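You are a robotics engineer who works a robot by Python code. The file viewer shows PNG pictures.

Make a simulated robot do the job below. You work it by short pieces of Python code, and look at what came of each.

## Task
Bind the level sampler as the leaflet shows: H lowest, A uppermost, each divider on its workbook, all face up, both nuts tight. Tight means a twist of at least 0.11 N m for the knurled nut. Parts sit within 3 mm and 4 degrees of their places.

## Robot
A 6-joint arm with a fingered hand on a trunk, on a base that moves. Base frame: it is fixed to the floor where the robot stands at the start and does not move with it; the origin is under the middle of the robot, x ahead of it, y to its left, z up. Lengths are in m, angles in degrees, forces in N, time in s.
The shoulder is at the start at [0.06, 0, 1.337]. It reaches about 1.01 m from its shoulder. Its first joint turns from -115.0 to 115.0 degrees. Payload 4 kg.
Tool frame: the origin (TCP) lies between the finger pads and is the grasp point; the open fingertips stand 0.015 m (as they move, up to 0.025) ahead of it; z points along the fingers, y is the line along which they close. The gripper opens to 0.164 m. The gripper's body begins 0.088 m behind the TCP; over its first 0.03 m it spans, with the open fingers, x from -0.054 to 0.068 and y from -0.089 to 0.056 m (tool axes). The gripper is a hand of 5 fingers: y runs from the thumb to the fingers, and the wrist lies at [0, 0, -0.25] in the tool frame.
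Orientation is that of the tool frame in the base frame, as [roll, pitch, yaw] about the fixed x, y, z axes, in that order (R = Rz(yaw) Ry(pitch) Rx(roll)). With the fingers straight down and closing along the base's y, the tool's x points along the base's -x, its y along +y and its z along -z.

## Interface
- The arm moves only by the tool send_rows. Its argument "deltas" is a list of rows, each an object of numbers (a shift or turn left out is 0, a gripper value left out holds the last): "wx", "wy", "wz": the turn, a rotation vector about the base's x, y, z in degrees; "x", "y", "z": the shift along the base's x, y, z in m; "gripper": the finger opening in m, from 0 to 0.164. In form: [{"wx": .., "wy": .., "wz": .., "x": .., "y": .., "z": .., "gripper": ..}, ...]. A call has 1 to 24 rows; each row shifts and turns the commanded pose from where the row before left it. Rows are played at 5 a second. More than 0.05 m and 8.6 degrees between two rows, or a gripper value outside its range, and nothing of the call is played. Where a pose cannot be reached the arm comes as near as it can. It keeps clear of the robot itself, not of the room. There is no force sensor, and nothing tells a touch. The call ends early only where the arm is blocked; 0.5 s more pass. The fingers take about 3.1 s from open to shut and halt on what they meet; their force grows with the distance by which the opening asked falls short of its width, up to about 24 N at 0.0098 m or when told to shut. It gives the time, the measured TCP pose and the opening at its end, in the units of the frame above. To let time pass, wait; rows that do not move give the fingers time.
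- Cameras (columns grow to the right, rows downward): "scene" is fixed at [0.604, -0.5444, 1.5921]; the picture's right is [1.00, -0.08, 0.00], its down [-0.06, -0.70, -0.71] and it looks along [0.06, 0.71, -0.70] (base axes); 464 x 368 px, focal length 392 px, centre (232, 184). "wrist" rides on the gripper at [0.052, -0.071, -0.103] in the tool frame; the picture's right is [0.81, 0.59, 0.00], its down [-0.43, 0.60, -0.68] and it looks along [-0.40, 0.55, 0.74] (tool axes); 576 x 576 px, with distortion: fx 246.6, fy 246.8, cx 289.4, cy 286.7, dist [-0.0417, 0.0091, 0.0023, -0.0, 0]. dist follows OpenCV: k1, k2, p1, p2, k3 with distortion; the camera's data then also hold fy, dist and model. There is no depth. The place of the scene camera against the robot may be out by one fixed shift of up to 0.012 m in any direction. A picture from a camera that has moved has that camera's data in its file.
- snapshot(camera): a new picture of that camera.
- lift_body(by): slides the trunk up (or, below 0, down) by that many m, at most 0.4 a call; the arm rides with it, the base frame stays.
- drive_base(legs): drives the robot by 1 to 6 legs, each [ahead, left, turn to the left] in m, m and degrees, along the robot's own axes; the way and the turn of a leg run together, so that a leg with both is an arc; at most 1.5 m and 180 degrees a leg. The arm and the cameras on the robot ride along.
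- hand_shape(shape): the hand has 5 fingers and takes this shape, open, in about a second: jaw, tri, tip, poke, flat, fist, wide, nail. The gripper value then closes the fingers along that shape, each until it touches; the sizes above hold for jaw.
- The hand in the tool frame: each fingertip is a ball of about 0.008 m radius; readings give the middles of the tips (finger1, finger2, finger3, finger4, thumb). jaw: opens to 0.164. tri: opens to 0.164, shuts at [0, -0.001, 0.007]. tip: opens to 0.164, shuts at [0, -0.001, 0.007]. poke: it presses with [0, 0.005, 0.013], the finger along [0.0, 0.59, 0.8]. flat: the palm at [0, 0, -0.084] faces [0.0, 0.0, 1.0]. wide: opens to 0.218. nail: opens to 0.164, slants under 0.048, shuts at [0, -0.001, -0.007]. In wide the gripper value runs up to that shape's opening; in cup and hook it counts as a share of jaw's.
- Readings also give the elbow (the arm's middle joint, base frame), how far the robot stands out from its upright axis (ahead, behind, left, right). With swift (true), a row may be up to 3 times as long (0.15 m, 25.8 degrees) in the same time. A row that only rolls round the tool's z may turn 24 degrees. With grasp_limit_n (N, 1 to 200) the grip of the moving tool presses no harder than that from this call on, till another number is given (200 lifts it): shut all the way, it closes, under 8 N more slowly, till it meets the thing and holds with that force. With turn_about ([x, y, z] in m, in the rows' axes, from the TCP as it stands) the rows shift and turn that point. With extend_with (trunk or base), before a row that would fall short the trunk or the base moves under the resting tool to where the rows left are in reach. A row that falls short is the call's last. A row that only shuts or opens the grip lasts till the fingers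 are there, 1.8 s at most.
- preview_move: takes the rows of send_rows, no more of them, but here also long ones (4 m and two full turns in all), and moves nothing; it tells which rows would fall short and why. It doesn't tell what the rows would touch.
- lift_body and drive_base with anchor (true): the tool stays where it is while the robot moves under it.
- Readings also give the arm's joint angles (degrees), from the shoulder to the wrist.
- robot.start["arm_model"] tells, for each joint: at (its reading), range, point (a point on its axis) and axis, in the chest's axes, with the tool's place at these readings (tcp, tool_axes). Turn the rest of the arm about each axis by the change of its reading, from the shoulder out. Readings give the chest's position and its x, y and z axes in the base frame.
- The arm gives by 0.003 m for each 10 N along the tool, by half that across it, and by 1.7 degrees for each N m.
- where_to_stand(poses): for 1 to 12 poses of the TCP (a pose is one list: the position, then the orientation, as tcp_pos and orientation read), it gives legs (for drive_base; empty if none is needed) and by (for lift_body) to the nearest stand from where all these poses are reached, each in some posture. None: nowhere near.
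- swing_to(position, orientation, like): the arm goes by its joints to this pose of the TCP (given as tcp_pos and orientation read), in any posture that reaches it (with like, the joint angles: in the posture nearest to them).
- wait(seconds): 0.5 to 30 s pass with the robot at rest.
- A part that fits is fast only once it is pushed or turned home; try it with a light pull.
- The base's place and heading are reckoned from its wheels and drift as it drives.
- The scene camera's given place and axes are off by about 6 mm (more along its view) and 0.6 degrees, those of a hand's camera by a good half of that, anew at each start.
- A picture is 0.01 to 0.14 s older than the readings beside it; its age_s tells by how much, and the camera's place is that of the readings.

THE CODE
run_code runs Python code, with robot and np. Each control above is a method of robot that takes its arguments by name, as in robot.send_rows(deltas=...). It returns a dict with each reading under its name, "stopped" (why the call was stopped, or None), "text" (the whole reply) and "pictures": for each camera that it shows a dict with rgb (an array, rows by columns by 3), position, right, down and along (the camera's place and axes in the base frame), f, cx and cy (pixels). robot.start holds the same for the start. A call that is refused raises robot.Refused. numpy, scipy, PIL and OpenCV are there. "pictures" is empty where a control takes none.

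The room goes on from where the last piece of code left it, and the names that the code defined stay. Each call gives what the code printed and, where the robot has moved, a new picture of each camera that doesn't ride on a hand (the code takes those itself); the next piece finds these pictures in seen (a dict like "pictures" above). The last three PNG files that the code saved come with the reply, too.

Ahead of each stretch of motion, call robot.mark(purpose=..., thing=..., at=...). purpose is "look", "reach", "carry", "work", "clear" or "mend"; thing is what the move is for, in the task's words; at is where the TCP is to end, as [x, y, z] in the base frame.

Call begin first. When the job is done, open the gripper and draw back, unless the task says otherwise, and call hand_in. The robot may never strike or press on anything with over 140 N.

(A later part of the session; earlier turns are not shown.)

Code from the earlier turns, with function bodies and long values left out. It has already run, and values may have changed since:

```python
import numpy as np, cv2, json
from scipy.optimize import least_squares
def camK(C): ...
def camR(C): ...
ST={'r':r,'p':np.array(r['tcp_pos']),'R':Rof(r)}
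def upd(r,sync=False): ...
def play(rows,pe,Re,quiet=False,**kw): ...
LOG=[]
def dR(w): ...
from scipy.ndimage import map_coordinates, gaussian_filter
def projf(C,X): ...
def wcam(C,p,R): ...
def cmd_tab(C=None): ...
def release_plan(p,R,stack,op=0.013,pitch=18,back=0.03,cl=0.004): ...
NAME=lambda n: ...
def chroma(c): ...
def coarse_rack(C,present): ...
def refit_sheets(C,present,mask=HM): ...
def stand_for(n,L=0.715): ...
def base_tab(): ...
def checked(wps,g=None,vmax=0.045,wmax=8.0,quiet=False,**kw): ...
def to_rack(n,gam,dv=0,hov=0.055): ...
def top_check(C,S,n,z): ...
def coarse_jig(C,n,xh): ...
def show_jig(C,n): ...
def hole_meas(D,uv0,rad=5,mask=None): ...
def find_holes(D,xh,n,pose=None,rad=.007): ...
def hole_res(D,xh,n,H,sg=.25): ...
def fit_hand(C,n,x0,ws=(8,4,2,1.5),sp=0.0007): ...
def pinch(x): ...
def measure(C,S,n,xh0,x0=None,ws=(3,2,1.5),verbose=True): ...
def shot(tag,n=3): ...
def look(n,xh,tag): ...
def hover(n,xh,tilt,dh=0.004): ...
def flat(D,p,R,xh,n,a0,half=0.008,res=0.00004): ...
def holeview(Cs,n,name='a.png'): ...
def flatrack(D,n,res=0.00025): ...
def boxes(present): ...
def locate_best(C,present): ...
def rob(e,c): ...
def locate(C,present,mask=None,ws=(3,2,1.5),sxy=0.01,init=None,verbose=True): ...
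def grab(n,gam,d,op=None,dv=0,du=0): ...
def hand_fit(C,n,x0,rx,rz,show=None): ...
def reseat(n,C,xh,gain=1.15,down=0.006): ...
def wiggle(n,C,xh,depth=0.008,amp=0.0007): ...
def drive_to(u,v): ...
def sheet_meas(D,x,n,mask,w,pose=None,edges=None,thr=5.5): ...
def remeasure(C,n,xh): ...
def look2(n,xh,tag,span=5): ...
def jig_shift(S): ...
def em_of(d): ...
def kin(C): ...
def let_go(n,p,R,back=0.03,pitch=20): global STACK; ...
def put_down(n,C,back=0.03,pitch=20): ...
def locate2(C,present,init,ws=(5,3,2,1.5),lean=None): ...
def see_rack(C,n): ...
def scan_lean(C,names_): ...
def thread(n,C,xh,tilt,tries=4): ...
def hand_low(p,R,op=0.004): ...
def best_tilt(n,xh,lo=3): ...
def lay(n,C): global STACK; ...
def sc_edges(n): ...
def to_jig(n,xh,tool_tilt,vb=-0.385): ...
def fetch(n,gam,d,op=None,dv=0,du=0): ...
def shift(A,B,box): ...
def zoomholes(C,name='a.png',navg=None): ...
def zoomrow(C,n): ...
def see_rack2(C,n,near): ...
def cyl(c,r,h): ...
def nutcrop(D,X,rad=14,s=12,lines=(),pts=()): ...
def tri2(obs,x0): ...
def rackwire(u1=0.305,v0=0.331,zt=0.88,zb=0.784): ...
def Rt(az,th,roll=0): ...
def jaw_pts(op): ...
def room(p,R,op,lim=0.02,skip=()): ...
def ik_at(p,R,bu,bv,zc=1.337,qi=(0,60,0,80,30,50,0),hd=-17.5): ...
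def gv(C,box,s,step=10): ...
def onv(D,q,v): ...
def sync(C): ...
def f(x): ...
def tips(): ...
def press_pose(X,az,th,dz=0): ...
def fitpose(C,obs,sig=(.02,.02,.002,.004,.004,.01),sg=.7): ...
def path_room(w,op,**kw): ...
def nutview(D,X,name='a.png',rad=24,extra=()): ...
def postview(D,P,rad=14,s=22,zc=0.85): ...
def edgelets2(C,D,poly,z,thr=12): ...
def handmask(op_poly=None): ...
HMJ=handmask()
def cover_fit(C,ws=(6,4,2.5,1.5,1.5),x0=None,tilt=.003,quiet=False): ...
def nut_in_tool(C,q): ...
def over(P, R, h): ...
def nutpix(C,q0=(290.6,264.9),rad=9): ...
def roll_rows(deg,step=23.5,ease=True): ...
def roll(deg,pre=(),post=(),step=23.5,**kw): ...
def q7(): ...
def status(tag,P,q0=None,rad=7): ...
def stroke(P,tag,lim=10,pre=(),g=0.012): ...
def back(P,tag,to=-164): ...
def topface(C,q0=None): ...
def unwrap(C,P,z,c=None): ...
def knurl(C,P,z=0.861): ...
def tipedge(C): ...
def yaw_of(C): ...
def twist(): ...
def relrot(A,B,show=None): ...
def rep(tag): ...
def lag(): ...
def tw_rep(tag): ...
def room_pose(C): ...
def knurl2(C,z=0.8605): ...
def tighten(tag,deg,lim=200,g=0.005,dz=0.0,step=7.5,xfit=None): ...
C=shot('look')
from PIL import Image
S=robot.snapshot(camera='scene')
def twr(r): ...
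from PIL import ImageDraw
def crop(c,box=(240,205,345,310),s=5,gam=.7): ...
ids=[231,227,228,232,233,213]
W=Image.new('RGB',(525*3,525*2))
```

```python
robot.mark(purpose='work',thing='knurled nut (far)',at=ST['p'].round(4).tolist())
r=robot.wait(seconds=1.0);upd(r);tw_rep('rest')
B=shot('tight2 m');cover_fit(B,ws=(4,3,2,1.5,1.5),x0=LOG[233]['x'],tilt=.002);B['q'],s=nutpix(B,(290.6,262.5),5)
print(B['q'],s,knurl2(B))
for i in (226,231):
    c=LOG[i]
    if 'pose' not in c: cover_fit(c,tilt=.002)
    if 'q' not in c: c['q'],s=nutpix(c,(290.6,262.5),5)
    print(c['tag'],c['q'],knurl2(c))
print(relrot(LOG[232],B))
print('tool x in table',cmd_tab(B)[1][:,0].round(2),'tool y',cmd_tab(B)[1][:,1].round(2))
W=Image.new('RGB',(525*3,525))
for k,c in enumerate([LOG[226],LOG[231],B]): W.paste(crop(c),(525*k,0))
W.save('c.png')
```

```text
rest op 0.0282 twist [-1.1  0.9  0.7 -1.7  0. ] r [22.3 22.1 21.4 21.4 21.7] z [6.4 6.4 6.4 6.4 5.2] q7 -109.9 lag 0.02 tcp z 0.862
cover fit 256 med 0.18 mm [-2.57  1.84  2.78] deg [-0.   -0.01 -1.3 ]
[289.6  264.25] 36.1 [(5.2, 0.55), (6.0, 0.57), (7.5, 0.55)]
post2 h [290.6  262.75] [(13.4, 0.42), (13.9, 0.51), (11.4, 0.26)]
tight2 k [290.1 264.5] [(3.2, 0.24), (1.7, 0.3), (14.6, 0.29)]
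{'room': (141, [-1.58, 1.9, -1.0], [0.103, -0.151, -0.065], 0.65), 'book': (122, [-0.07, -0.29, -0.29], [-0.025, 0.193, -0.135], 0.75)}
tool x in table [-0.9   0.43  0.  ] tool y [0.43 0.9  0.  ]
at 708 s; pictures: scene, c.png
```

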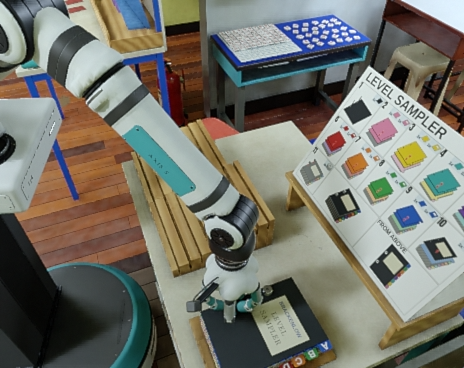

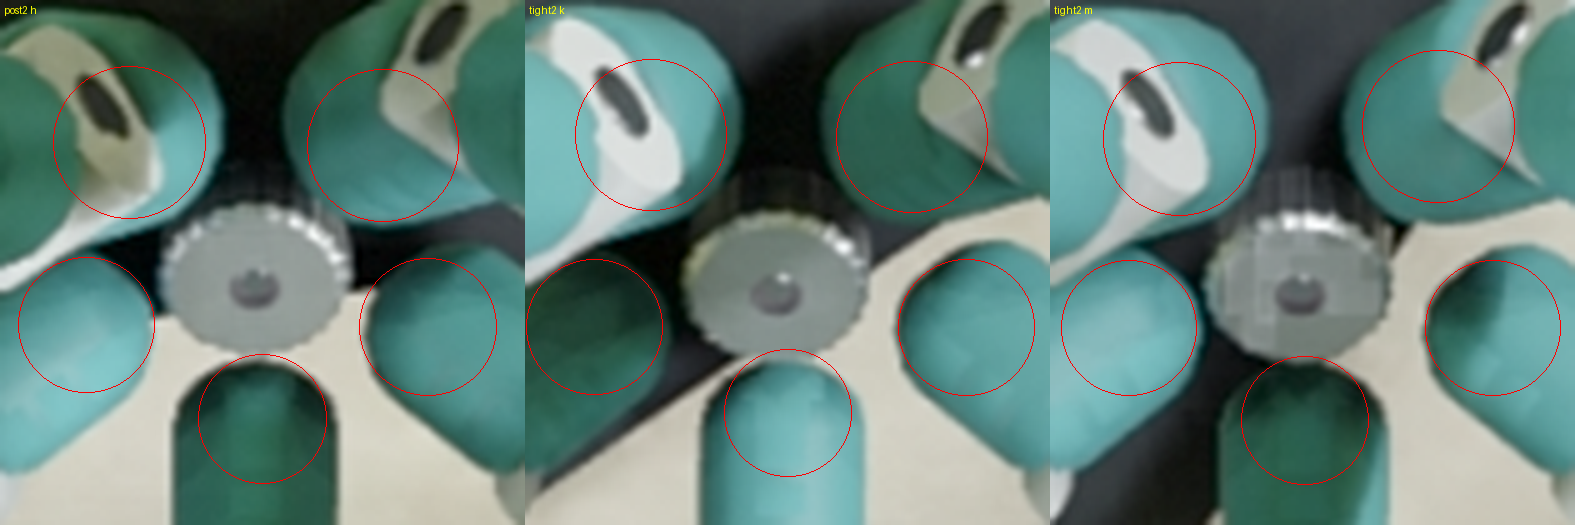

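```python
def flow(A,B):
    a=np.clip(A['rgb'].mean(2),0,255).astype(np.uint8);b=np.clip(B['rgb'].mean(2),0,255).astype(np.uint8)
    m=(~cv2.dilate(HMJ.astype(np.uint8),np.ones((25,25),np.uint8)).astype(bool)).astype(np.uint8)
    pts=cv2.goodFeaturesToTrack(a,300,0.004,5,mask=m);p2,st,err=cv2.calcOpticalFlowPyrLK(a,b,pts,None,winSize=(13,13),maxLevel=2);k=st.ravel()==1
    return pts[k,0].astype(float),p2[k,0].astype(float)
def showflow(A,B,fn,k=15):
    p1,p2=flow(A,B);im=Image.fromarray(np.clip(A['rgb'],0,255).astype(np.uint8)).resize((1152,1152),Image.LANCZOS);d=ImageDraw.Draw(im)
    for a,b in zip(p1,p2):
        x,y=a*2+1;e=(b-a)*2*k;d.ellipse([x-2,y-2,x+2,y+2],fill=(255,0,0));d.line([x,y,x+e[0],y+e[1]],fill=(255,0,255),width=2)
    im.save(fn)
showflow(LOG[232],B,'f1.png');showflow(LOG[205],LOG[206],'f2.png')
```

```text
at 708 s; pictures: f1.png, f2.png
```

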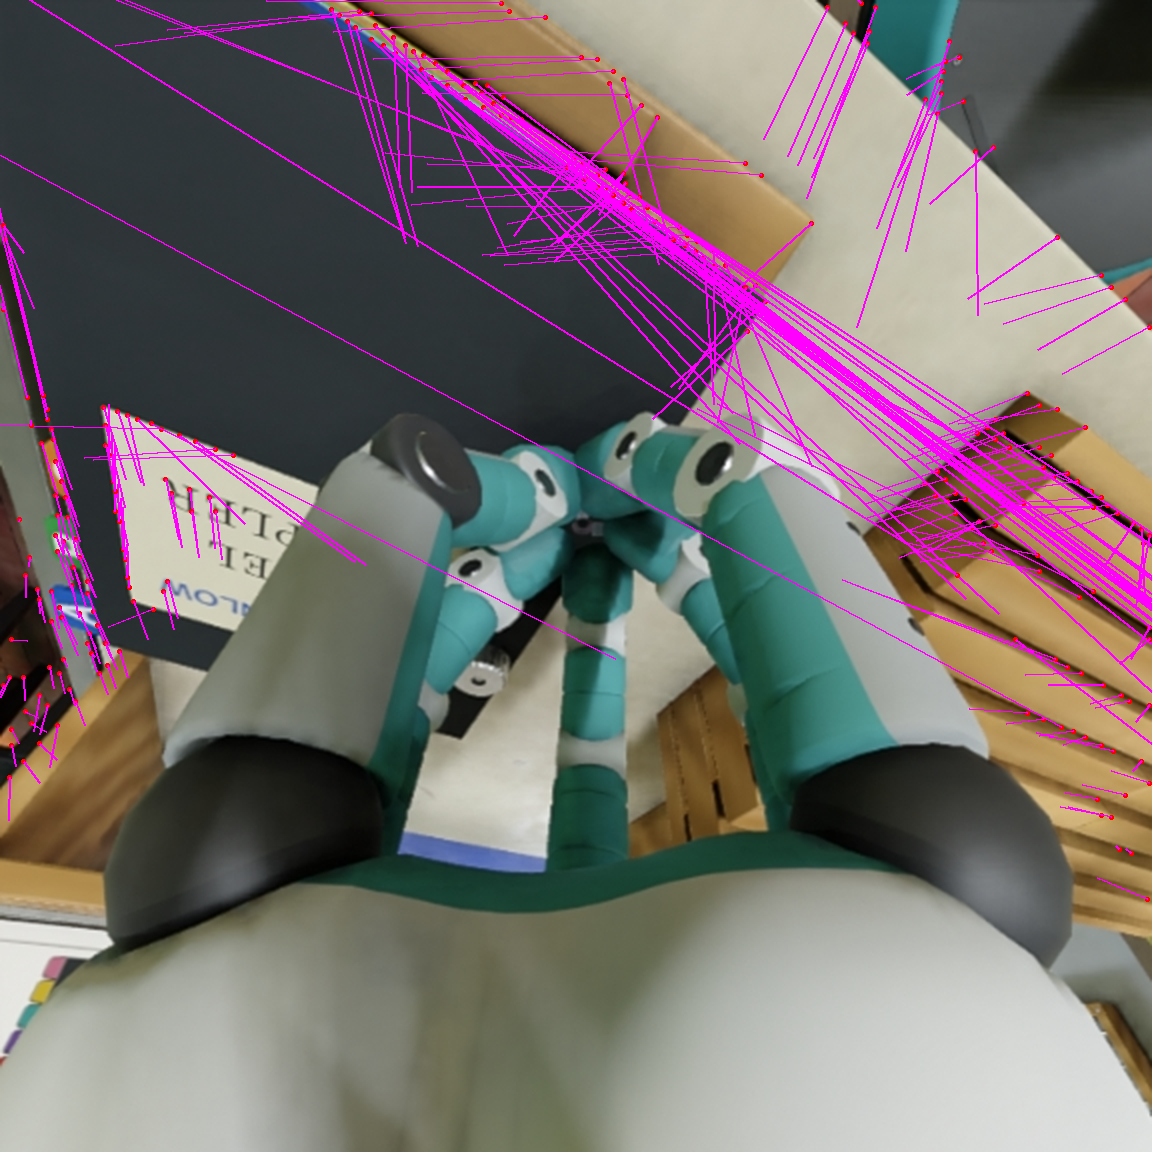

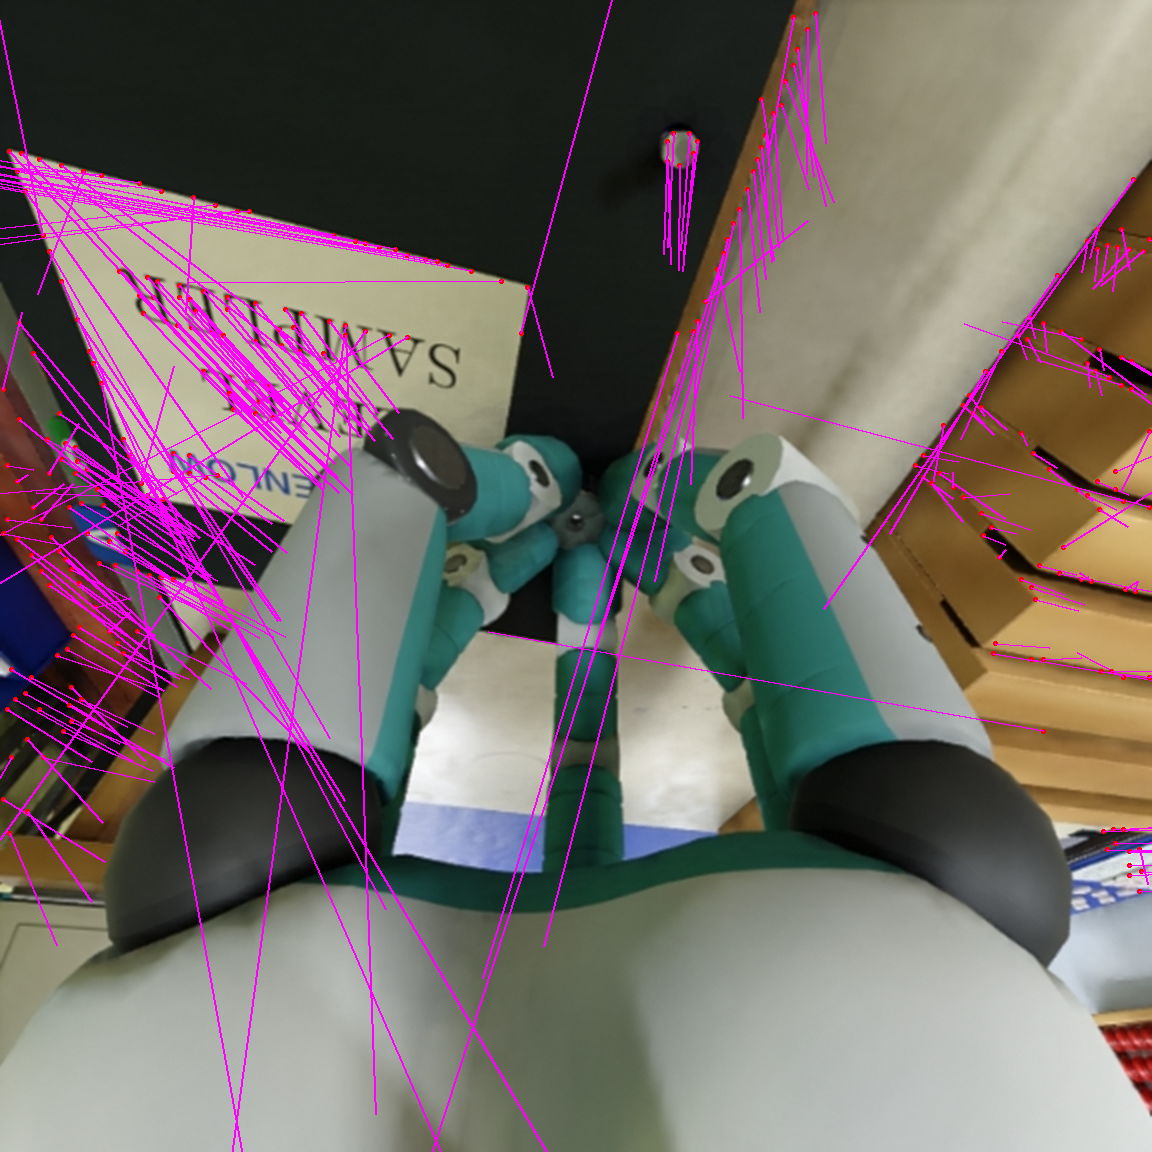

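```python
def rays_all(D,uv):
    K,d=camK(D);p=cv2.undistortPointsIter(uv[:,None,:].astype(float),K,d,None,None,(3,30,1e-9))[:,0];v=np.c_[p,np.ones(len(p))]@camR(D).T
    return np.array(D['position'],float),v/np.linalg.norm(v,axis=1)[:,None]
BX={'stack':([0.071,0.036,0.7],[0.283,0.201,0.85]),'table':([0,-0.02,0.75],[0.7,0.85,0.778]),'jig':([0.05,0.03,0.7],[0.304,0.222,0.79]),
    'rack':([0.265,0.331,0.7],[0.307,0.57,0.88]),'rack2':([0.209,0.331,0.7],[0.265,0.79,0.868]),'rack3':([0.13,0.331,0.7],[0.209,0.79,0.85]),'rack4':([0.05,0.331,0.7],[0.13,0.79,0.828]),
    'ledge':([0.385,0,0.885],[0.7,0.45,0.907]),'legs':([0.40,0.0,0.7],[0.55,0.03,0.885]),'legs2':([0.40,0.42,0.7],[0.55,0.45,0.885])}
def cast(o,d):
    t=np.where(d[:,2]<-.05,np.minimum(-o[2]/np.minimum(d[:,2],-.05),2.5),2.5);nm=np.full(len(d),'far',dtype=object)
    for k,(lo,hi) in BX.items():
        a=(np.array(lo)-o)/d;b=(np.array(hi)-o)/d;t0=np.minimum(a,b).max(1);t1=np.maximum(a,b).min(1);h=(t0<t1)&(t0>0)&(t0<t);t[h]=t0[h];nm[h]=k
    return o+d*t[:,None],nm
def align(A,B,show=None,dil=31):
    if 'pose' not in A: cover_fit(A,tilt=.002,quiet=True)
    p=A['pose'][0];R=cmd_tab(A)[1];D=wcam(A,p,R);m=~cv2.dilate(HMJ.astype(np.uint8),np.ones((dil,dil),np.uint8)).astype(bool);m[:8]=m[-8:]=False;m[:,:8]=m[:,-8:]=False
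    a0=np.sqrt(A['rgb'].mean(2)+3);b0=np.sqrt(B['rgb'].mean(2)+3);x=np.zeros(9);c0=np.array([.177,.188,.85])
    for sg in (4,2,1.2,1.0):
        a=gaussian_filter(a0,sg);a=a-gaussian_filter(a0,sg*4);b=gaussian_filter(b0,sg);b=b-gaussian_filter(b0,sg*4);gy,gx=np.gradient(a);g=np.hypot(gx,gy)
        k=m&(g>np.percentile(g[m],80));yy,xx=np.nonzero(k);st=max(1,len(yy)//9000);yy,xx=yy[::st],xx[::st];uv=np.c_[xx,yy].astype(float)
        o,d=rays_all(D,uv);X,nm=cast(o,d);bk=(nm=='stack')|((X[:,2]>.775)&(nm!='far')&(X[:,0]<.31)&(X[:,1]<.26)&(X[:,1]>.195)&False);uv0=projf(D,X);gg=g[yy,xx]+np.percentile(g[m],85)
        def res(x):
            Y=X.copy();Y[bk]=(X[bk]-c0)@dR([0,0,x[8]]).T+c0+[x[6],x[7],0]
            q=projf(wcam(A,p+x[:3],dR(x[3:6])@R),Y)-uv0+uv
            return np.r_[(map_coordinates(b,[q[:,1],q[:,0]],order=1,mode='nearest')-a[yy,xx])/gg/.3,x/[.003,.003,.003,.005,.005,.05,.0005,.0005,.005]*3]
        so=least_squares(res,x,loss='cauchy',f_scale=max(1,sg),x_scale=.003,diff_step=None,max_nfev=25,jac=lambda x:np.stack([(res(x+e)-res(x-e))/(2*5e-5) for e in np.eye(9)*5e-5],1));x=so.x
    r_=np.abs(so.fun[:-9])*.3
    if show:
        im=np.clip(A['rgb'],0,255).astype(np.uint8).copy();im[yy,xx]=np.c_[np.clip(r_*400,0,255),255-np.clip(r_*400,0,255),np.where(bk,255,0)].astype(np.uint8);Image.fromarray(im).resize((1152,1152),0).save(show)
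    Rt_=cmd_tab(A)[1]
    return dict(shift_tool=np.round(Rt_.T@x[:3]*1e3,2).tolist(),rot=np.round(np.degrees(x[3:6]),3).tolist(),Nm=round(float(-np.degrees(x[5])/1.7),3),book=np.round([x[6]*1e3,x[7]*1e3,np.degrees(x[8])],2).tolist(),med=round(float(np.median(r_)),2),n=(int((~bk).sum()),int(bk.sum())))
iB=len(LOG)-1
for a_,b_ in ((232,iB),(232,233),(233,iB),(205,206),(198,199),(201,202),(230,231)):
    print(LOG[a_]['tag'],'->',LOG[b_]['tag'],align(LOG[a_],LOG[b_],show={(232,iB):'f1.png',(205,206):'f2.png'}.get((a_,b_))))
```

```text
tight2 l on -> tight2 m {'shift_tool': [1.32, -0.5, -0.44], 'rot': [0.039, 0.09, -0.074], 'Nm': 0.044, 'book': [0.01, -0.01, -0.03], 'med': 0.12, 'n': (8611, 4309)}
tight2 l on -> tight2 l off {'shift_tool': [1.18, -0.41, 0.17], 'rot': [0.077, 0.114, -0.05], 'Nm': 0.029, 'book': [-0.03, -0.04, -0.0], 'med': 0.12, 'n': (8611, 4309)}
tight2 l off -> tight2 m {'shift_tool': [0.0, -0.27, -0.61], 'rot': [-0.026, -0.027, -0.009], 'Nm': 0.005, 'book': [0.08, -0.15, -0.01], 'med': 0.09, 'n': (8350, 4570)}
tight1 i -> tight1 j {'shift_tool': [0.0, -1.95, -0.43], 'rot': [-0.039, 0.113, -0.419], 'Nm': 0.246, 'book': [-0.34, -0.55, -0.08], 'med': 0.09, 'n': (5570, 7350)}
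tight1 b -> tight1 c {'shift_tool': [0.54, 0.17, 0.01], 'rot': [-0.04, -0.058, -0.298], 'Nm': 0.175, 'book': [0.08, -0.5, -0.09], 'med': 0.09, 'n': (2328, 10592)}
tight1 e -> tight1 f {'shift_tool': [-2.26, 1.21, -9.31], 'rot': [0.147, 0.075, 0.262], 'Nm': -0.154, 'book': [0.0, -0.25, -0.01], 'med': 0.12, 'n': (3448, 9472)}
tight2 j -> tight2 k {'shift_tool': [0.02, -0.16, -0.23], 'rot': [-0.022, -0.021, -0.041], 'Nm': 0.024, 'book': [-0.14, -0.1, 0.1], 'med': 0.06, 'n': (7491, 5429)}
at 708 s; pictures: f1.png, f2.png
```

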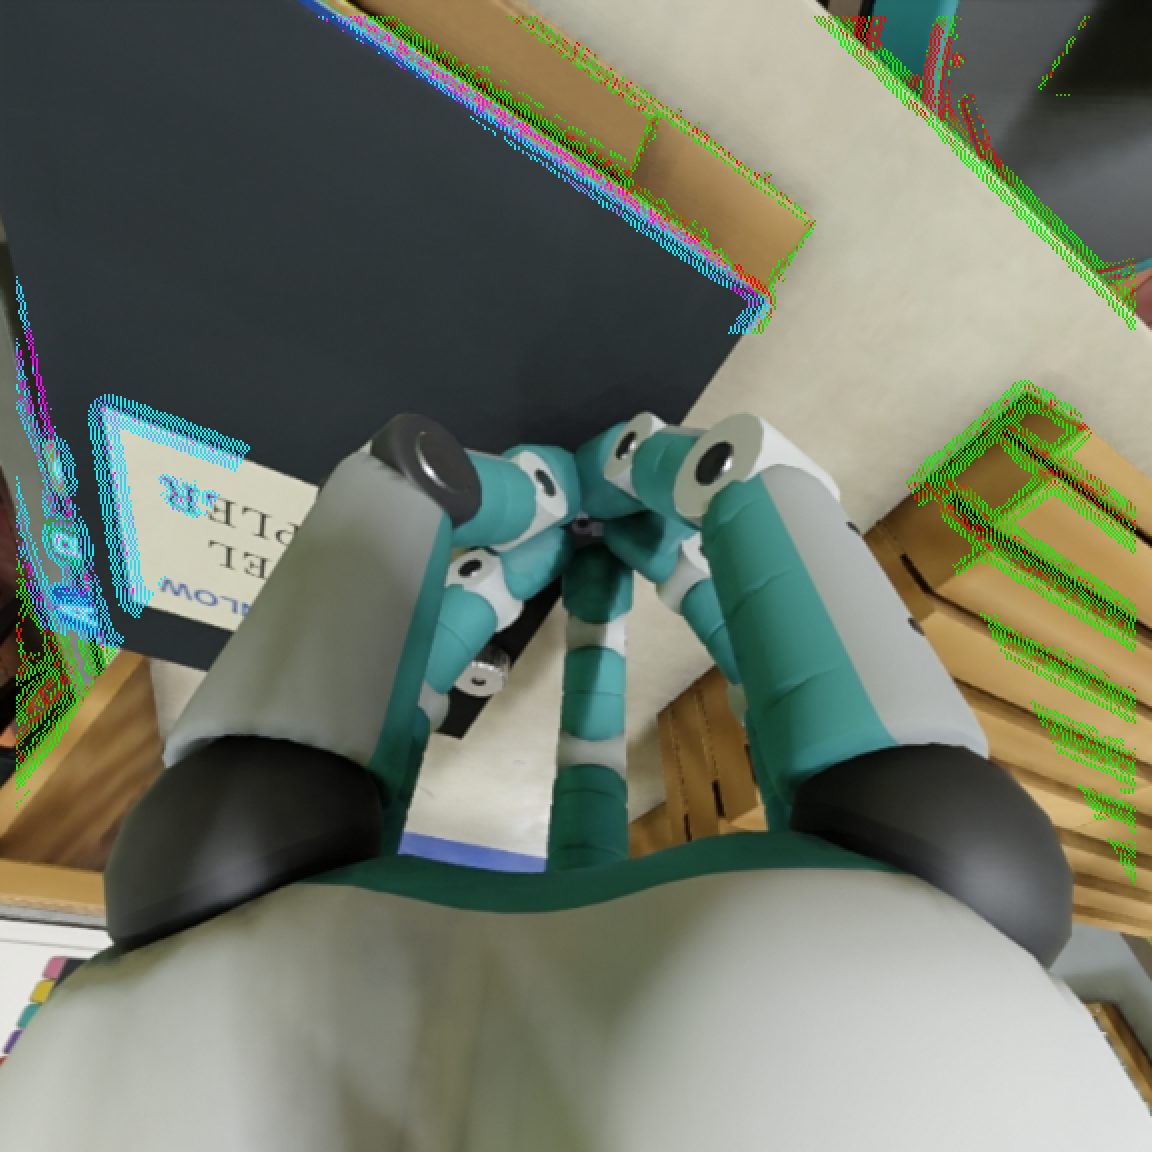

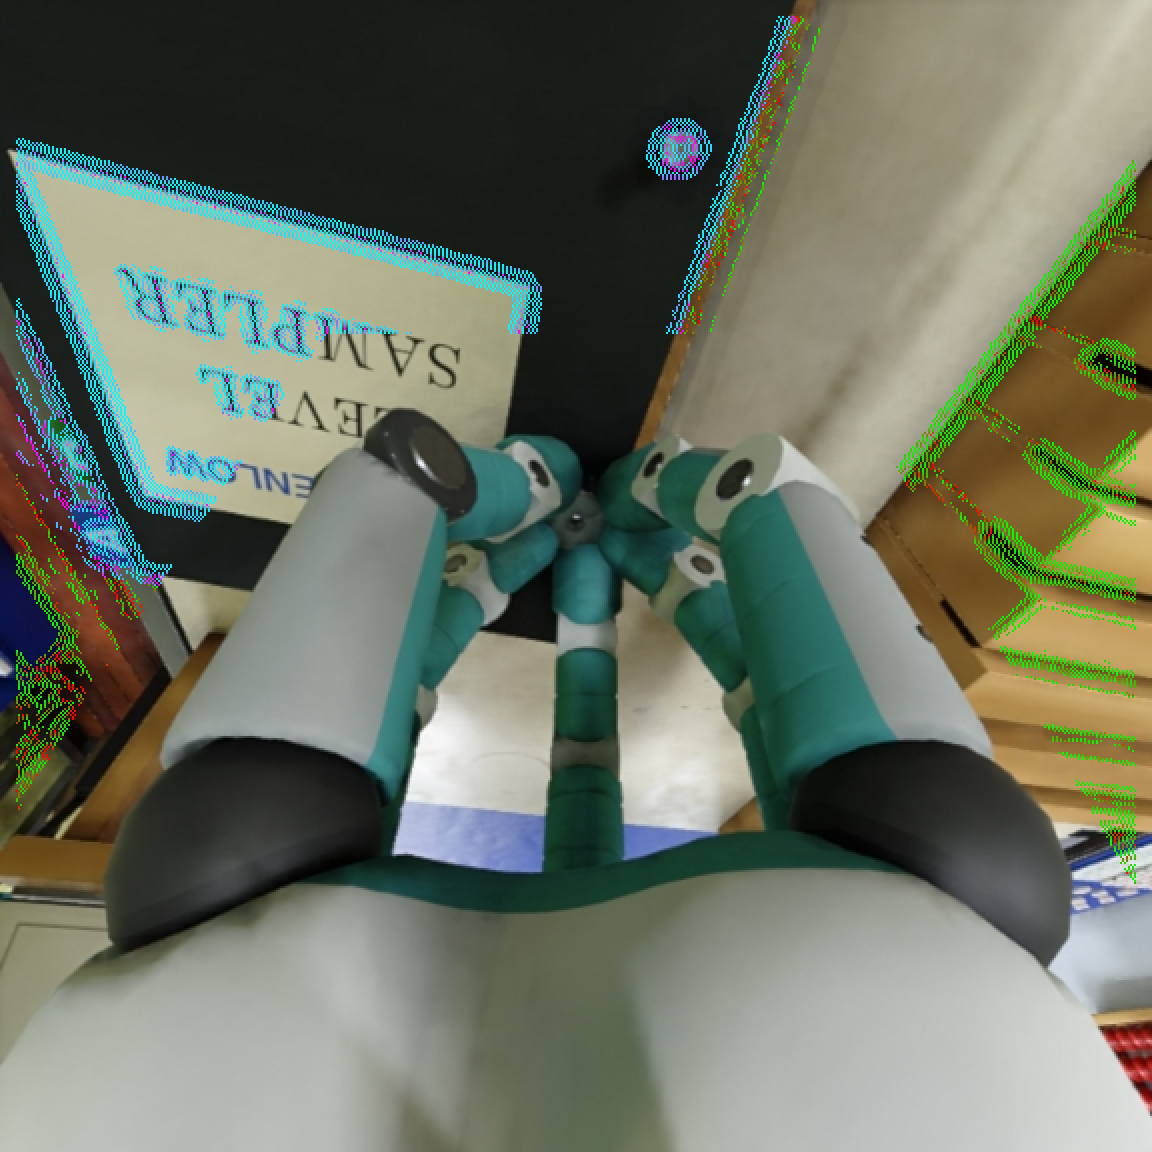

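```python
robot.mark(purpose='work',thing='knurled nut (far)',at=ST['p'].round(4).tolist())
q_0=q7()
roll(36,pre=[{'gripper':0.008},{},{}],step=7.5,grasp_limit_n=10);tw_rep(' turned');print('q7 short of aim',round(q_0+36-q7(),2))
A=shot('tight2 n on');cover_fit(A,ws=(6,4,3,2,1.5,1.5),x0=LOG[iB]['x'],tilt=.002)
crop(A).save('c.png')
```

```text
turned op 0.0161 twist [-11.3 -15.4 -13.4  -9.    1.5] r [14.1 14.6 15.4 14.8 15.1] z [5.3 6.3 6.6 6.1 6.5] q7 -74.2 lag -0.48 tcp z 0.8618
q7 short of aim 0.3
cover fit 0 med nan mm [ 0.  0. -0.] deg [0. 0. 0.]
at 710 s; pictures: scene, c.png
```

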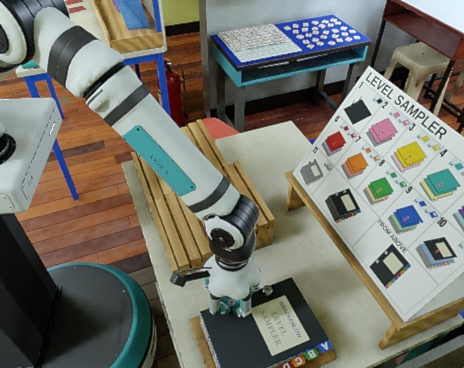

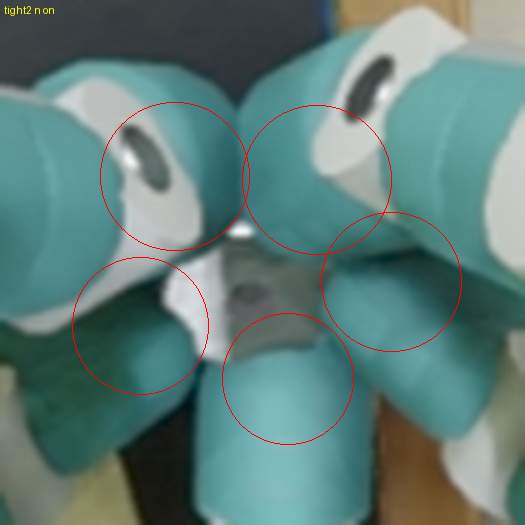

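```python
roll(12,step=6);tw_rep(' turned');print('q7 short of aim',round(q_0+48-q7(),2))
A2=shot('tight2 o on');A2['pose']=(cmd_tab(A2)[0]+[-.0015,.001,.0028],cmd_tab(A2)[1]);A['pose']=(cmd_tab(A)[0]+[-.0015,.001,.0028],cmd_tab(A)[1])
W=Image.new('RGB',(525*2,525));W.paste(crop(A),(0,0));W.paste(crop(A2),(525,0));W.save('c.png')
Image.fromarray(np.clip(A2['rgb'],0,255).astype(np.uint8)).resize((1152,1152),Image.LANCZOS).save('w.png')
```

```text
turned op 0.0153 twist [11.   2.1  1.9 11.7  0.5] r [11.5  9.9 14.3 15.8 12.6] z [3.9 4.6 4.6 6.9 5. ] q7 -62.3 lag -0.38 tcp z 0.8608
q7 short of aim 0.4
at 711 s; pictures: scene, c.png, w.png
```

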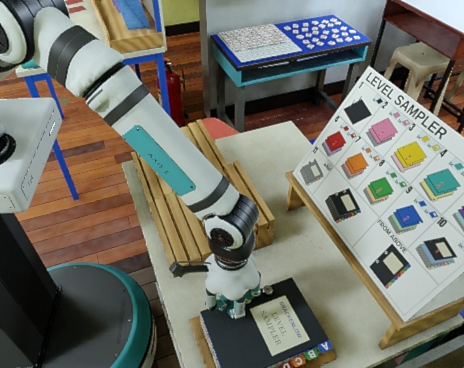

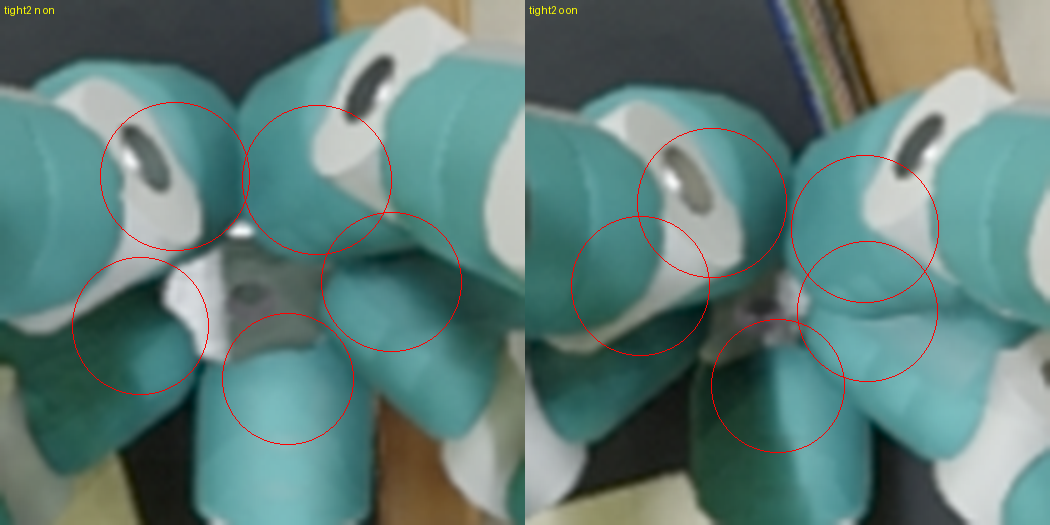

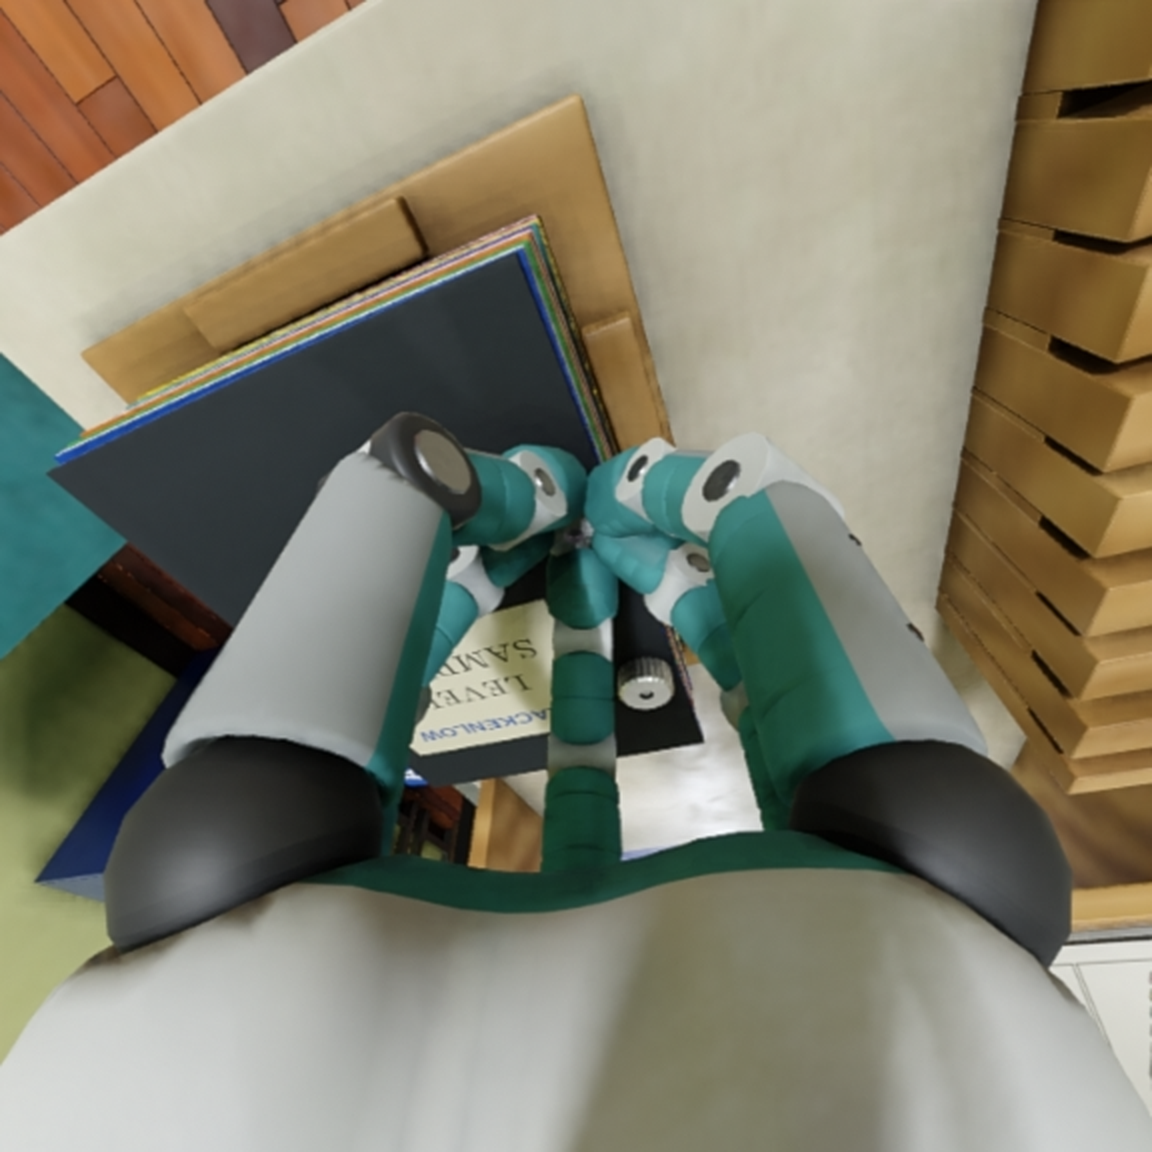

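```python
A3=shot('tight2 o on2');A3['pose']=A2['pose']
print('creep',align(A2,A3))
play([{'gripper':0.030},{},{},{},{},{},{},{}],ST['p'],ST['R'],quiet=True);tw_rep(' open');print('q7 short of aim',round(q_0+48-q7(),2))
B2=shot('tight2 o off');B2['pose']=A2['pose']
print('spring-back',align(A2,B2,show='f1.png'));print('spring-back (settled)',align(A3,B2))
B2['q'],s=nutpix(B2,(290.6,262.5),5);print(B2['q'],knurl2(B2))
crop(B2).save('c.png')
```

```text
creep {'shift_tool': [0.0, -0.0, -0.01], 'rot': [-0.004, -0.004, 0.001], 'Nm': -0.0, 'book': [0.0, 0.0, -0.0], 'med': 0.02, 'n': (10104, 2816)}
 open op 0.0311 twist [ 0.8  1.2 -2.1  0.4 -0.5] r [22.7 23.5 21.7 23.5 22.5] z [5.6 6.7 5.6 5.9 6.1] q7 -62.2 lag -0.28 tcp z 0.8612
q7 short of aim 0.3
spring-back {'shift_tool': [-1.6, -0.18, -0.52], 'rot': [-0.126, -0.076, -0.114], 'Nm': 0.067, 'book': [0.07, -0.04, -0.02], 'med': 0.13, 'n': (10104, 2816)}
spring-back (settled) {'shift_tool': [-1.59, -0.18, -0.52], 'rot': [-0.126, -0.078, -0.115], 'Nm': 0.068, 'book': [0.07, -0.04, -0.02], 'med': 0.13, 'n': (10104, 2816)}
[289.35 265.75] [(8.4, 0.11), (6.4, 0.34), (2.6, 0.37)]
at 714 s; pictures: scene, f1.png, c.png
```

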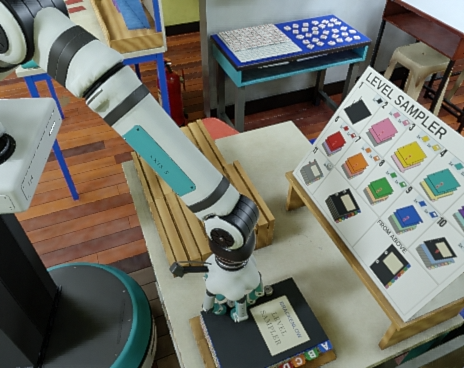

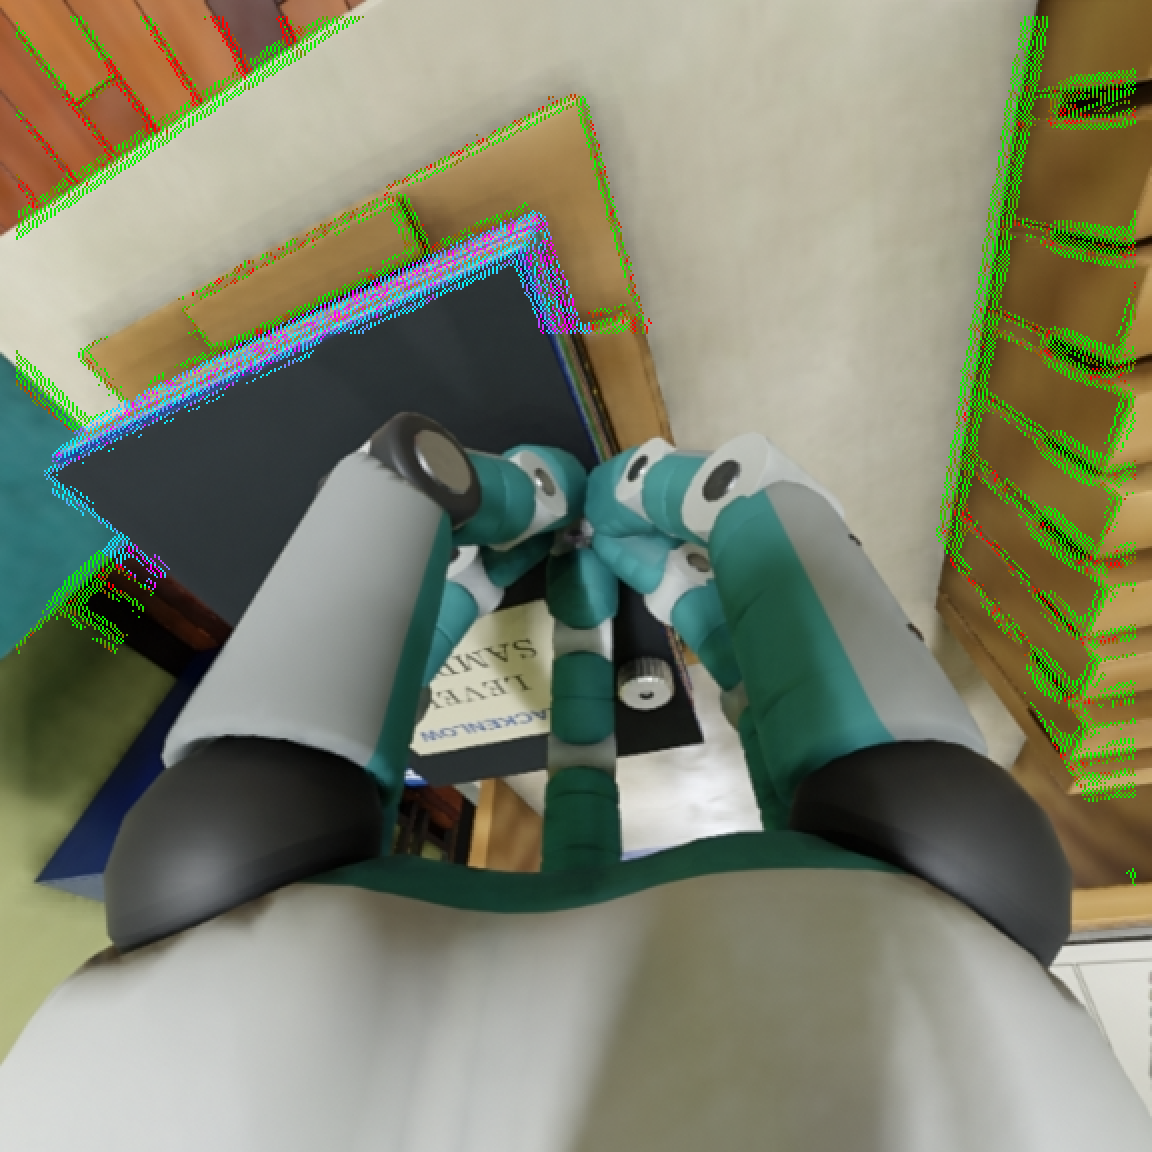

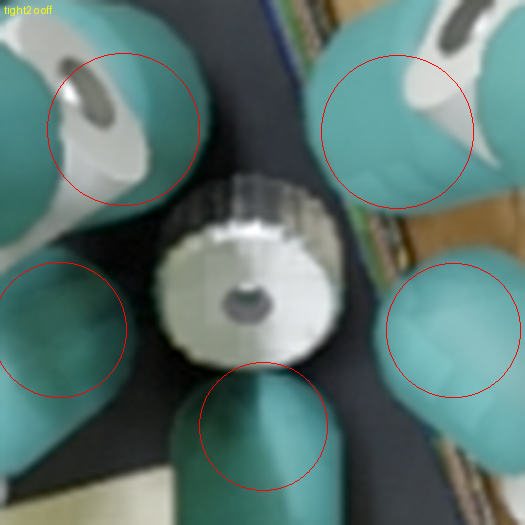

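```python
def align2(A,B,show=None,dil=31):
    """as align, but B may be at another commanded pose; gives B's deviation less A's"""
    p=A['pose'][0];R=cmd_tab(A)[1];pb=p+cmd_tab(B)[0]-cmd_tab(A)[0];Rb=cmd_tab(B)[1];D=wcam(A,p,R);m=~cv2.dilate(HMJ.astype(np.uint8),np.ones((dil,dil),np.uint8)).astype(bool);m[:8]=m[-8:]=False;m[:,:8]=m[:,-8:]=False
    a0=np.sqrt(A['rgb'].mean(2)+3);b0=np.sqrt(B['rgb'].mean(2)+3);x=np.zeros(9);c0=np.array([.177,.188,.85])
    for sg in (5,3,2,1.2,1.0):
        a=gaussian_filter(a0,sg);a=a-gaussian_filter(a0,sg*4);b=gaussian_filter(b0,sg);b=b-gaussian_filter(b0,sg*4);gy,gx=np.gradient(a);g=np.hypot(gx,gy)
        k=m&(g>np.percentile(g[m],80));yy,xx=np.nonzero(k);st=max(1,len(yy)//9000);yy,xx=yy[::st],xx[::st];uv=np.c_[xx,yy].astype(float)
        o,d=rays_all(D,uv);X,nm=cast(o,d);q=np.round(projf(wcam(A,pb,Rb),X)).astype(int);ok=(q.min(1)>=0)&(q.max(1)<576);ok[ok]=m[q[ok,1],q[ok,0]];ok&=~np.isin(nm,['rack','rack2','rack3','rack4','ledge','legs','legs2'])|(X[:,1]<.3315)
        X,nm,yy,xx=X[ok],nm[ok],yy[ok],xx[ok];bk=nm=='stack';gg=g[yy,xx]+np.percentile(g[m],85)
        def res(x):
            Y=X.copy();Y[bk]=(X[bk]-c0)@dR([0,0,x[8]]).T+c0+[x[6],x[7],0]
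            q=projf(wcam(A,pb+x[:3],dR(x[3:6])@Rb),Y)
            return np.r_[(map_coordinates(b,[q[:,1],q[:,0]],order=1,mode='nearest')-a[yy,xx])/gg/.3,x/[.003,.003,.003,.005,.005,.05,.0005,.0005,.005]*3]
        so=least_squares(res,x,loss='cauchy',f_scale=max(1,sg),x_scale=.003,max_nfev=25,jac=lambda x:np.stack([(res(x+e)-res(x-e))/(2*5e-5) for e in np.eye(9)*5e-5],1));x=so.x
    r_=np.abs(so.fun[:-9])*.3
    if show:
        im=np.clip(A['rgb'],0,255).astype(np.uint8).copy();im[yy,xx]=np.c_[np.clip(r_*400,0,255),255-np.clip(r_*400,0,255),np.where(bk,255,0)].astype(np.uint8);Image.fromarray(im).resize((1152,1152),0).save(show)
    return dict(shift_tool=np.round(R.T@x[:3]*1e3,2).tolist(),rot=np.round(np.degrees(x[3:6]),3).tolist(),Nm=round(float(-np.degrees(x[5])/1.7),3),book=np.round([x[6]*1e3,x[7]*1e3,np.degrees(x[8])],2).tolist(),med=round(float(np.median(r_)),2),n=(int((~bk).sum()),int(bk.sum())))
print('n on -> o off',align2(A,B2,show='f1.png'))
print('n on -> m (off)',align2(A,LOG[iB]))
print('n on -> o on',align2(A,A2))
print('check, free -> free: k -> m',align2(LOG[231],LOG[iB]))
print('check, free -> free: o off -> m',align2(B2,LOG[iB]))
for i in (223,224,225,228):
    c=LOG[i]
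    if 'pose' not in c: c['pose']=(cmd_tab(c)[0]+[-.0015,.001,.0028],cmd_tab(c)[1])
print('tight2 0 -> o off',align2(LOG[223],B2));print('tight2 138 -> o off',align2(LOG[224],B2));print('138 -> 162',align2(LOG[224],LOG[225]))
```

```text
n on -> o off {'shift_tool': [0.38, 0.18, 0.29], 'rot': [0.119, -0.151, -0.226], 'Nm': 0.133, 'book': [0.28, 0.69, -0.14], 'med': 0.29, 'n': (5352, 3129)}
n on -> m (off) {'shift_tool': [-0.89, 0.0, -1.98], 'rot': [-0.173, -0.298, -0.34], 'Nm': 0.2, 'book': [0.35, -1.12, 0.36], 'med': 0.5, 'n': (2786, 2120)}
n on -> o on {'shift_tool': [1.92, 0.73, 0.71], 'rot': [0.206, -0.054, -0.112], 'Nm': 0.066, 'book': [0.25, 0.45, -0.12], 'med': 0.29, 'n': (5352, 3129)}
check, free -> free: k -> m {'shift_tool': [-12.76, -7.08, 20.18], 'rot': [-2.223, 9.401, 0.759], 'Nm': -0.447, 'book': [-7.25, 7.03, 2.36], 'med': 0.62, 'n': (1711, 2545)}
check, free -> free: o off -> m {'shift_tool': [-0.95, 0.33, -1.63], 'rot': [-0.421, 0.048, -0.241], 'Nm': 0.142, 'book': [0.08, 0.51, 0.39], 'med': 0.49, 'n': (2003, 1778)}
tight2 0 -> o off {'shift_tool': [0.18, -0.85, -1.2], 'rot': [0.089, -0.032, 0.218], 'Nm': -0.128, 'book': [0.04, -0.91, -0.02], 'med': 0.3, 'n': (8027, 2172)}
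tight2 138 -> o off {'shift_tool': [3.63, -0.87, -7.24], 'rot': [-2.252, -0.031, 0.338], 'Nm': -0.199, 'book': [2.76, 0.19, 0.73], 'med': 0.99, 'n': (3574, 558)}
138 -> 162 {'shift_tool': [0.3, -0.43, -0.66], 'rot': [-0.262, -0.929, 0.049], 'Nm': -0.029, 'book': [0.0, 0.0, 0.0], 'med': 0.57, 'n': (4980, 0)}
at 714 s; pictures: f1.png
```

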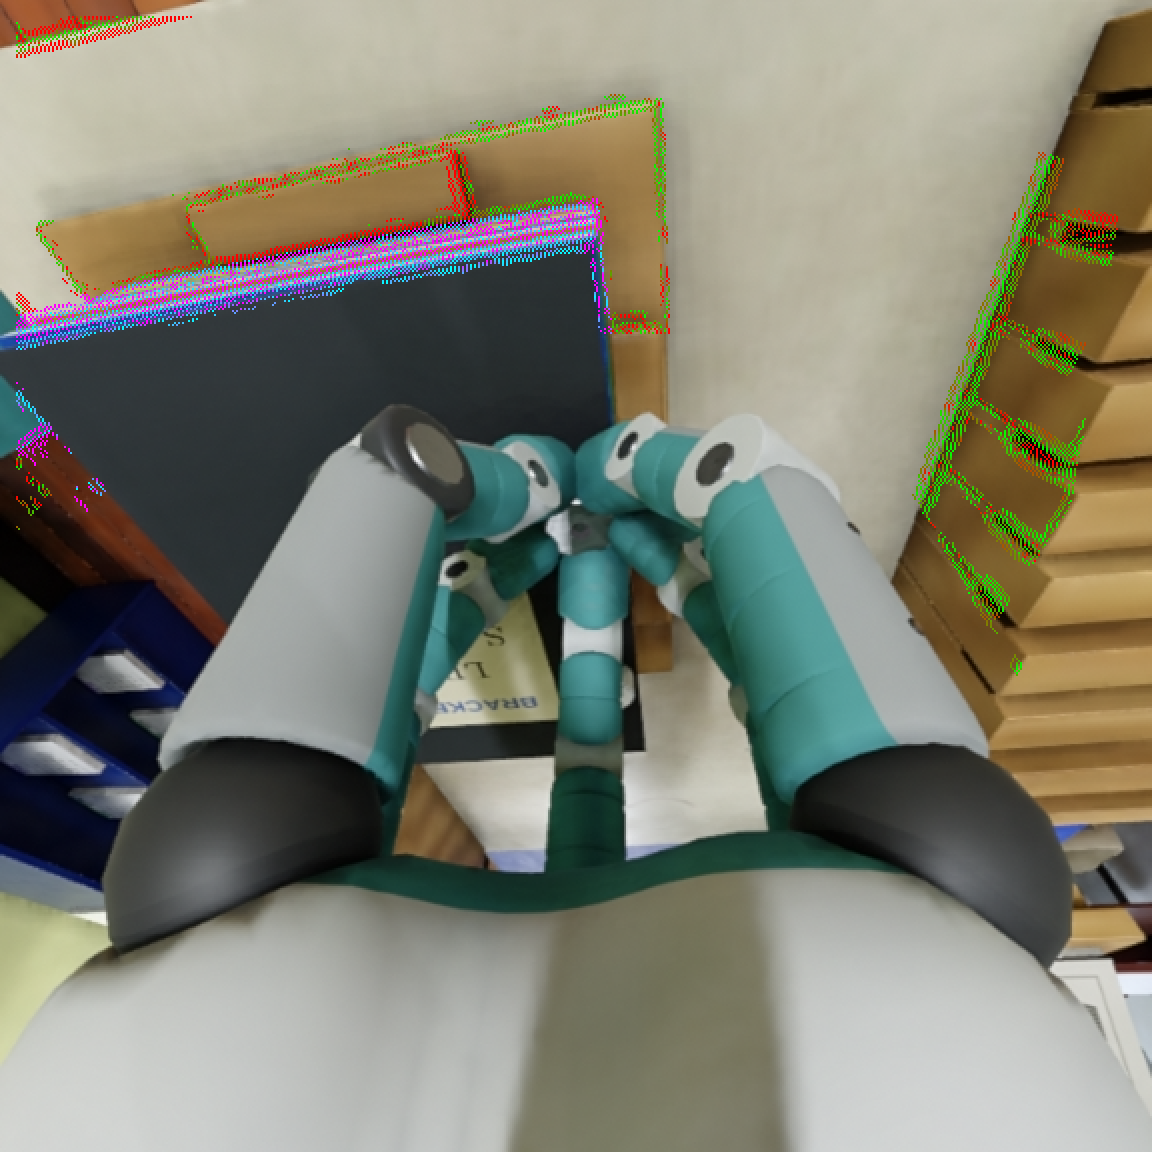

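```python
robot.mark(purpose='work',thing='knurled nut (far)',at=ST['p'].round(4).tolist())
q_0=q7()
roll(34,pre=[{'gripper':0.008},{},{}],step=7.0,grasp_limit_n=14);tw_rep(' turned');print('q7 short of aim',round(q_0+34-q7(),2))
A=shot('tight2 p on');A['pose']=(cmd_tab(A)[0]+[-.0015,.001,.0028],cmd_tab(A)[1])
crop(A).save('c.png')
```

```text
turned op 0.016 twist [-10.  -14.  -14.7 -11.5   2.7] r [14.  14.5 15.7 15.  15. ] z [4.9 5.6 5.2 6.3 5.9] q7 -28.1 lag -0.58 tcp z 0.8609
q7 short of aim -0.1
at 716 s; pictures: scene, c.png
```

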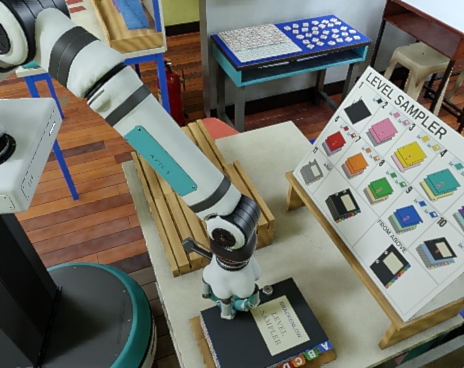

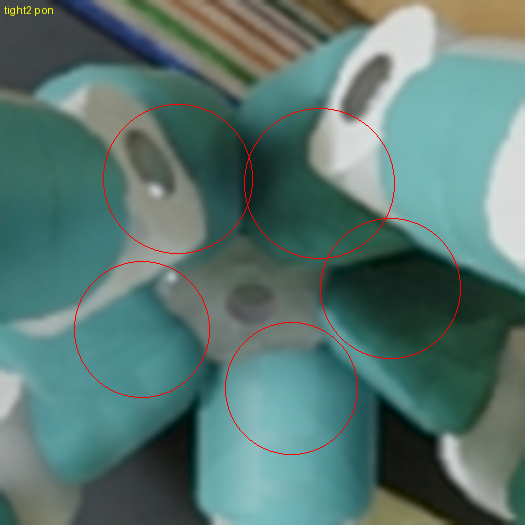

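```python
A3=shot('tight2 p on2');A3['pose']=A['pose']
print('creep',align(A,A3))
play([{'gripper':0.030},{},{},{},{},{},{},{}],ST['p'],ST['R'],quiet=True);tw_rep(' open');print('q7 short of aim',round(q_0+34-q7(),2))
B3=shot('tight2 p off');B3['pose']=A['pose']
print('spring-back',align(A,B3,show='f1.png'));print('spring-back (settled)',align(A3,B3))
B3['q'],s=nutpix(B3,(290.6,262.5),5);print(B3['q'],knurl2(B3))
W=Image.new('RGB',(525*2,525));W.paste(crop(A3),(0,0));W.paste(crop(B3),(525,0));W.save('c.png')
```

```text
creep {'shift_tool': [-0.0, -0.01, -0.0], 'rot': [-0.001, -0.002, -0.0], 'Nm': 0.0, 'book': [-0.0, 0.0, 0.0], 'med': 0.02, 'n': (12293, 627)}
 open op 0.0307 twist [-3.8  1.3  0.9 -0.1 -1.5] r [23.2 22.6 22.5 23.7 23.2] z [6.6 6.2 6.7 6.9 6.4] q7 -27.9 lag -0.28 tcp z 0.8621
q7 short of aim -0.3
spring-back {'shift_tool': [-0.18, -0.18, -0.54], 'rot': [-0.007, -0.105, -0.253], 'Nm': 0.149, 'book': [0.01, 0.03, -0.01], 'med': 0.1, 'n': (12293, 627)}
spring-back (settled) {'shift_tool': [-0.18, -0.18, -0.54], 'rot': [-0.007, -0.104, -0.253], 'Nm': 0.149, 'book': [0.01, 0.04, -0.0], 'med': 0.1, 'n': (12290, 630)}
[290.1 265. ] [(5.8, 0.22), (3.4, 0.15), (11.7, 0.41)]
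at 719 s; pictures: scene, f1.png, c.png
```

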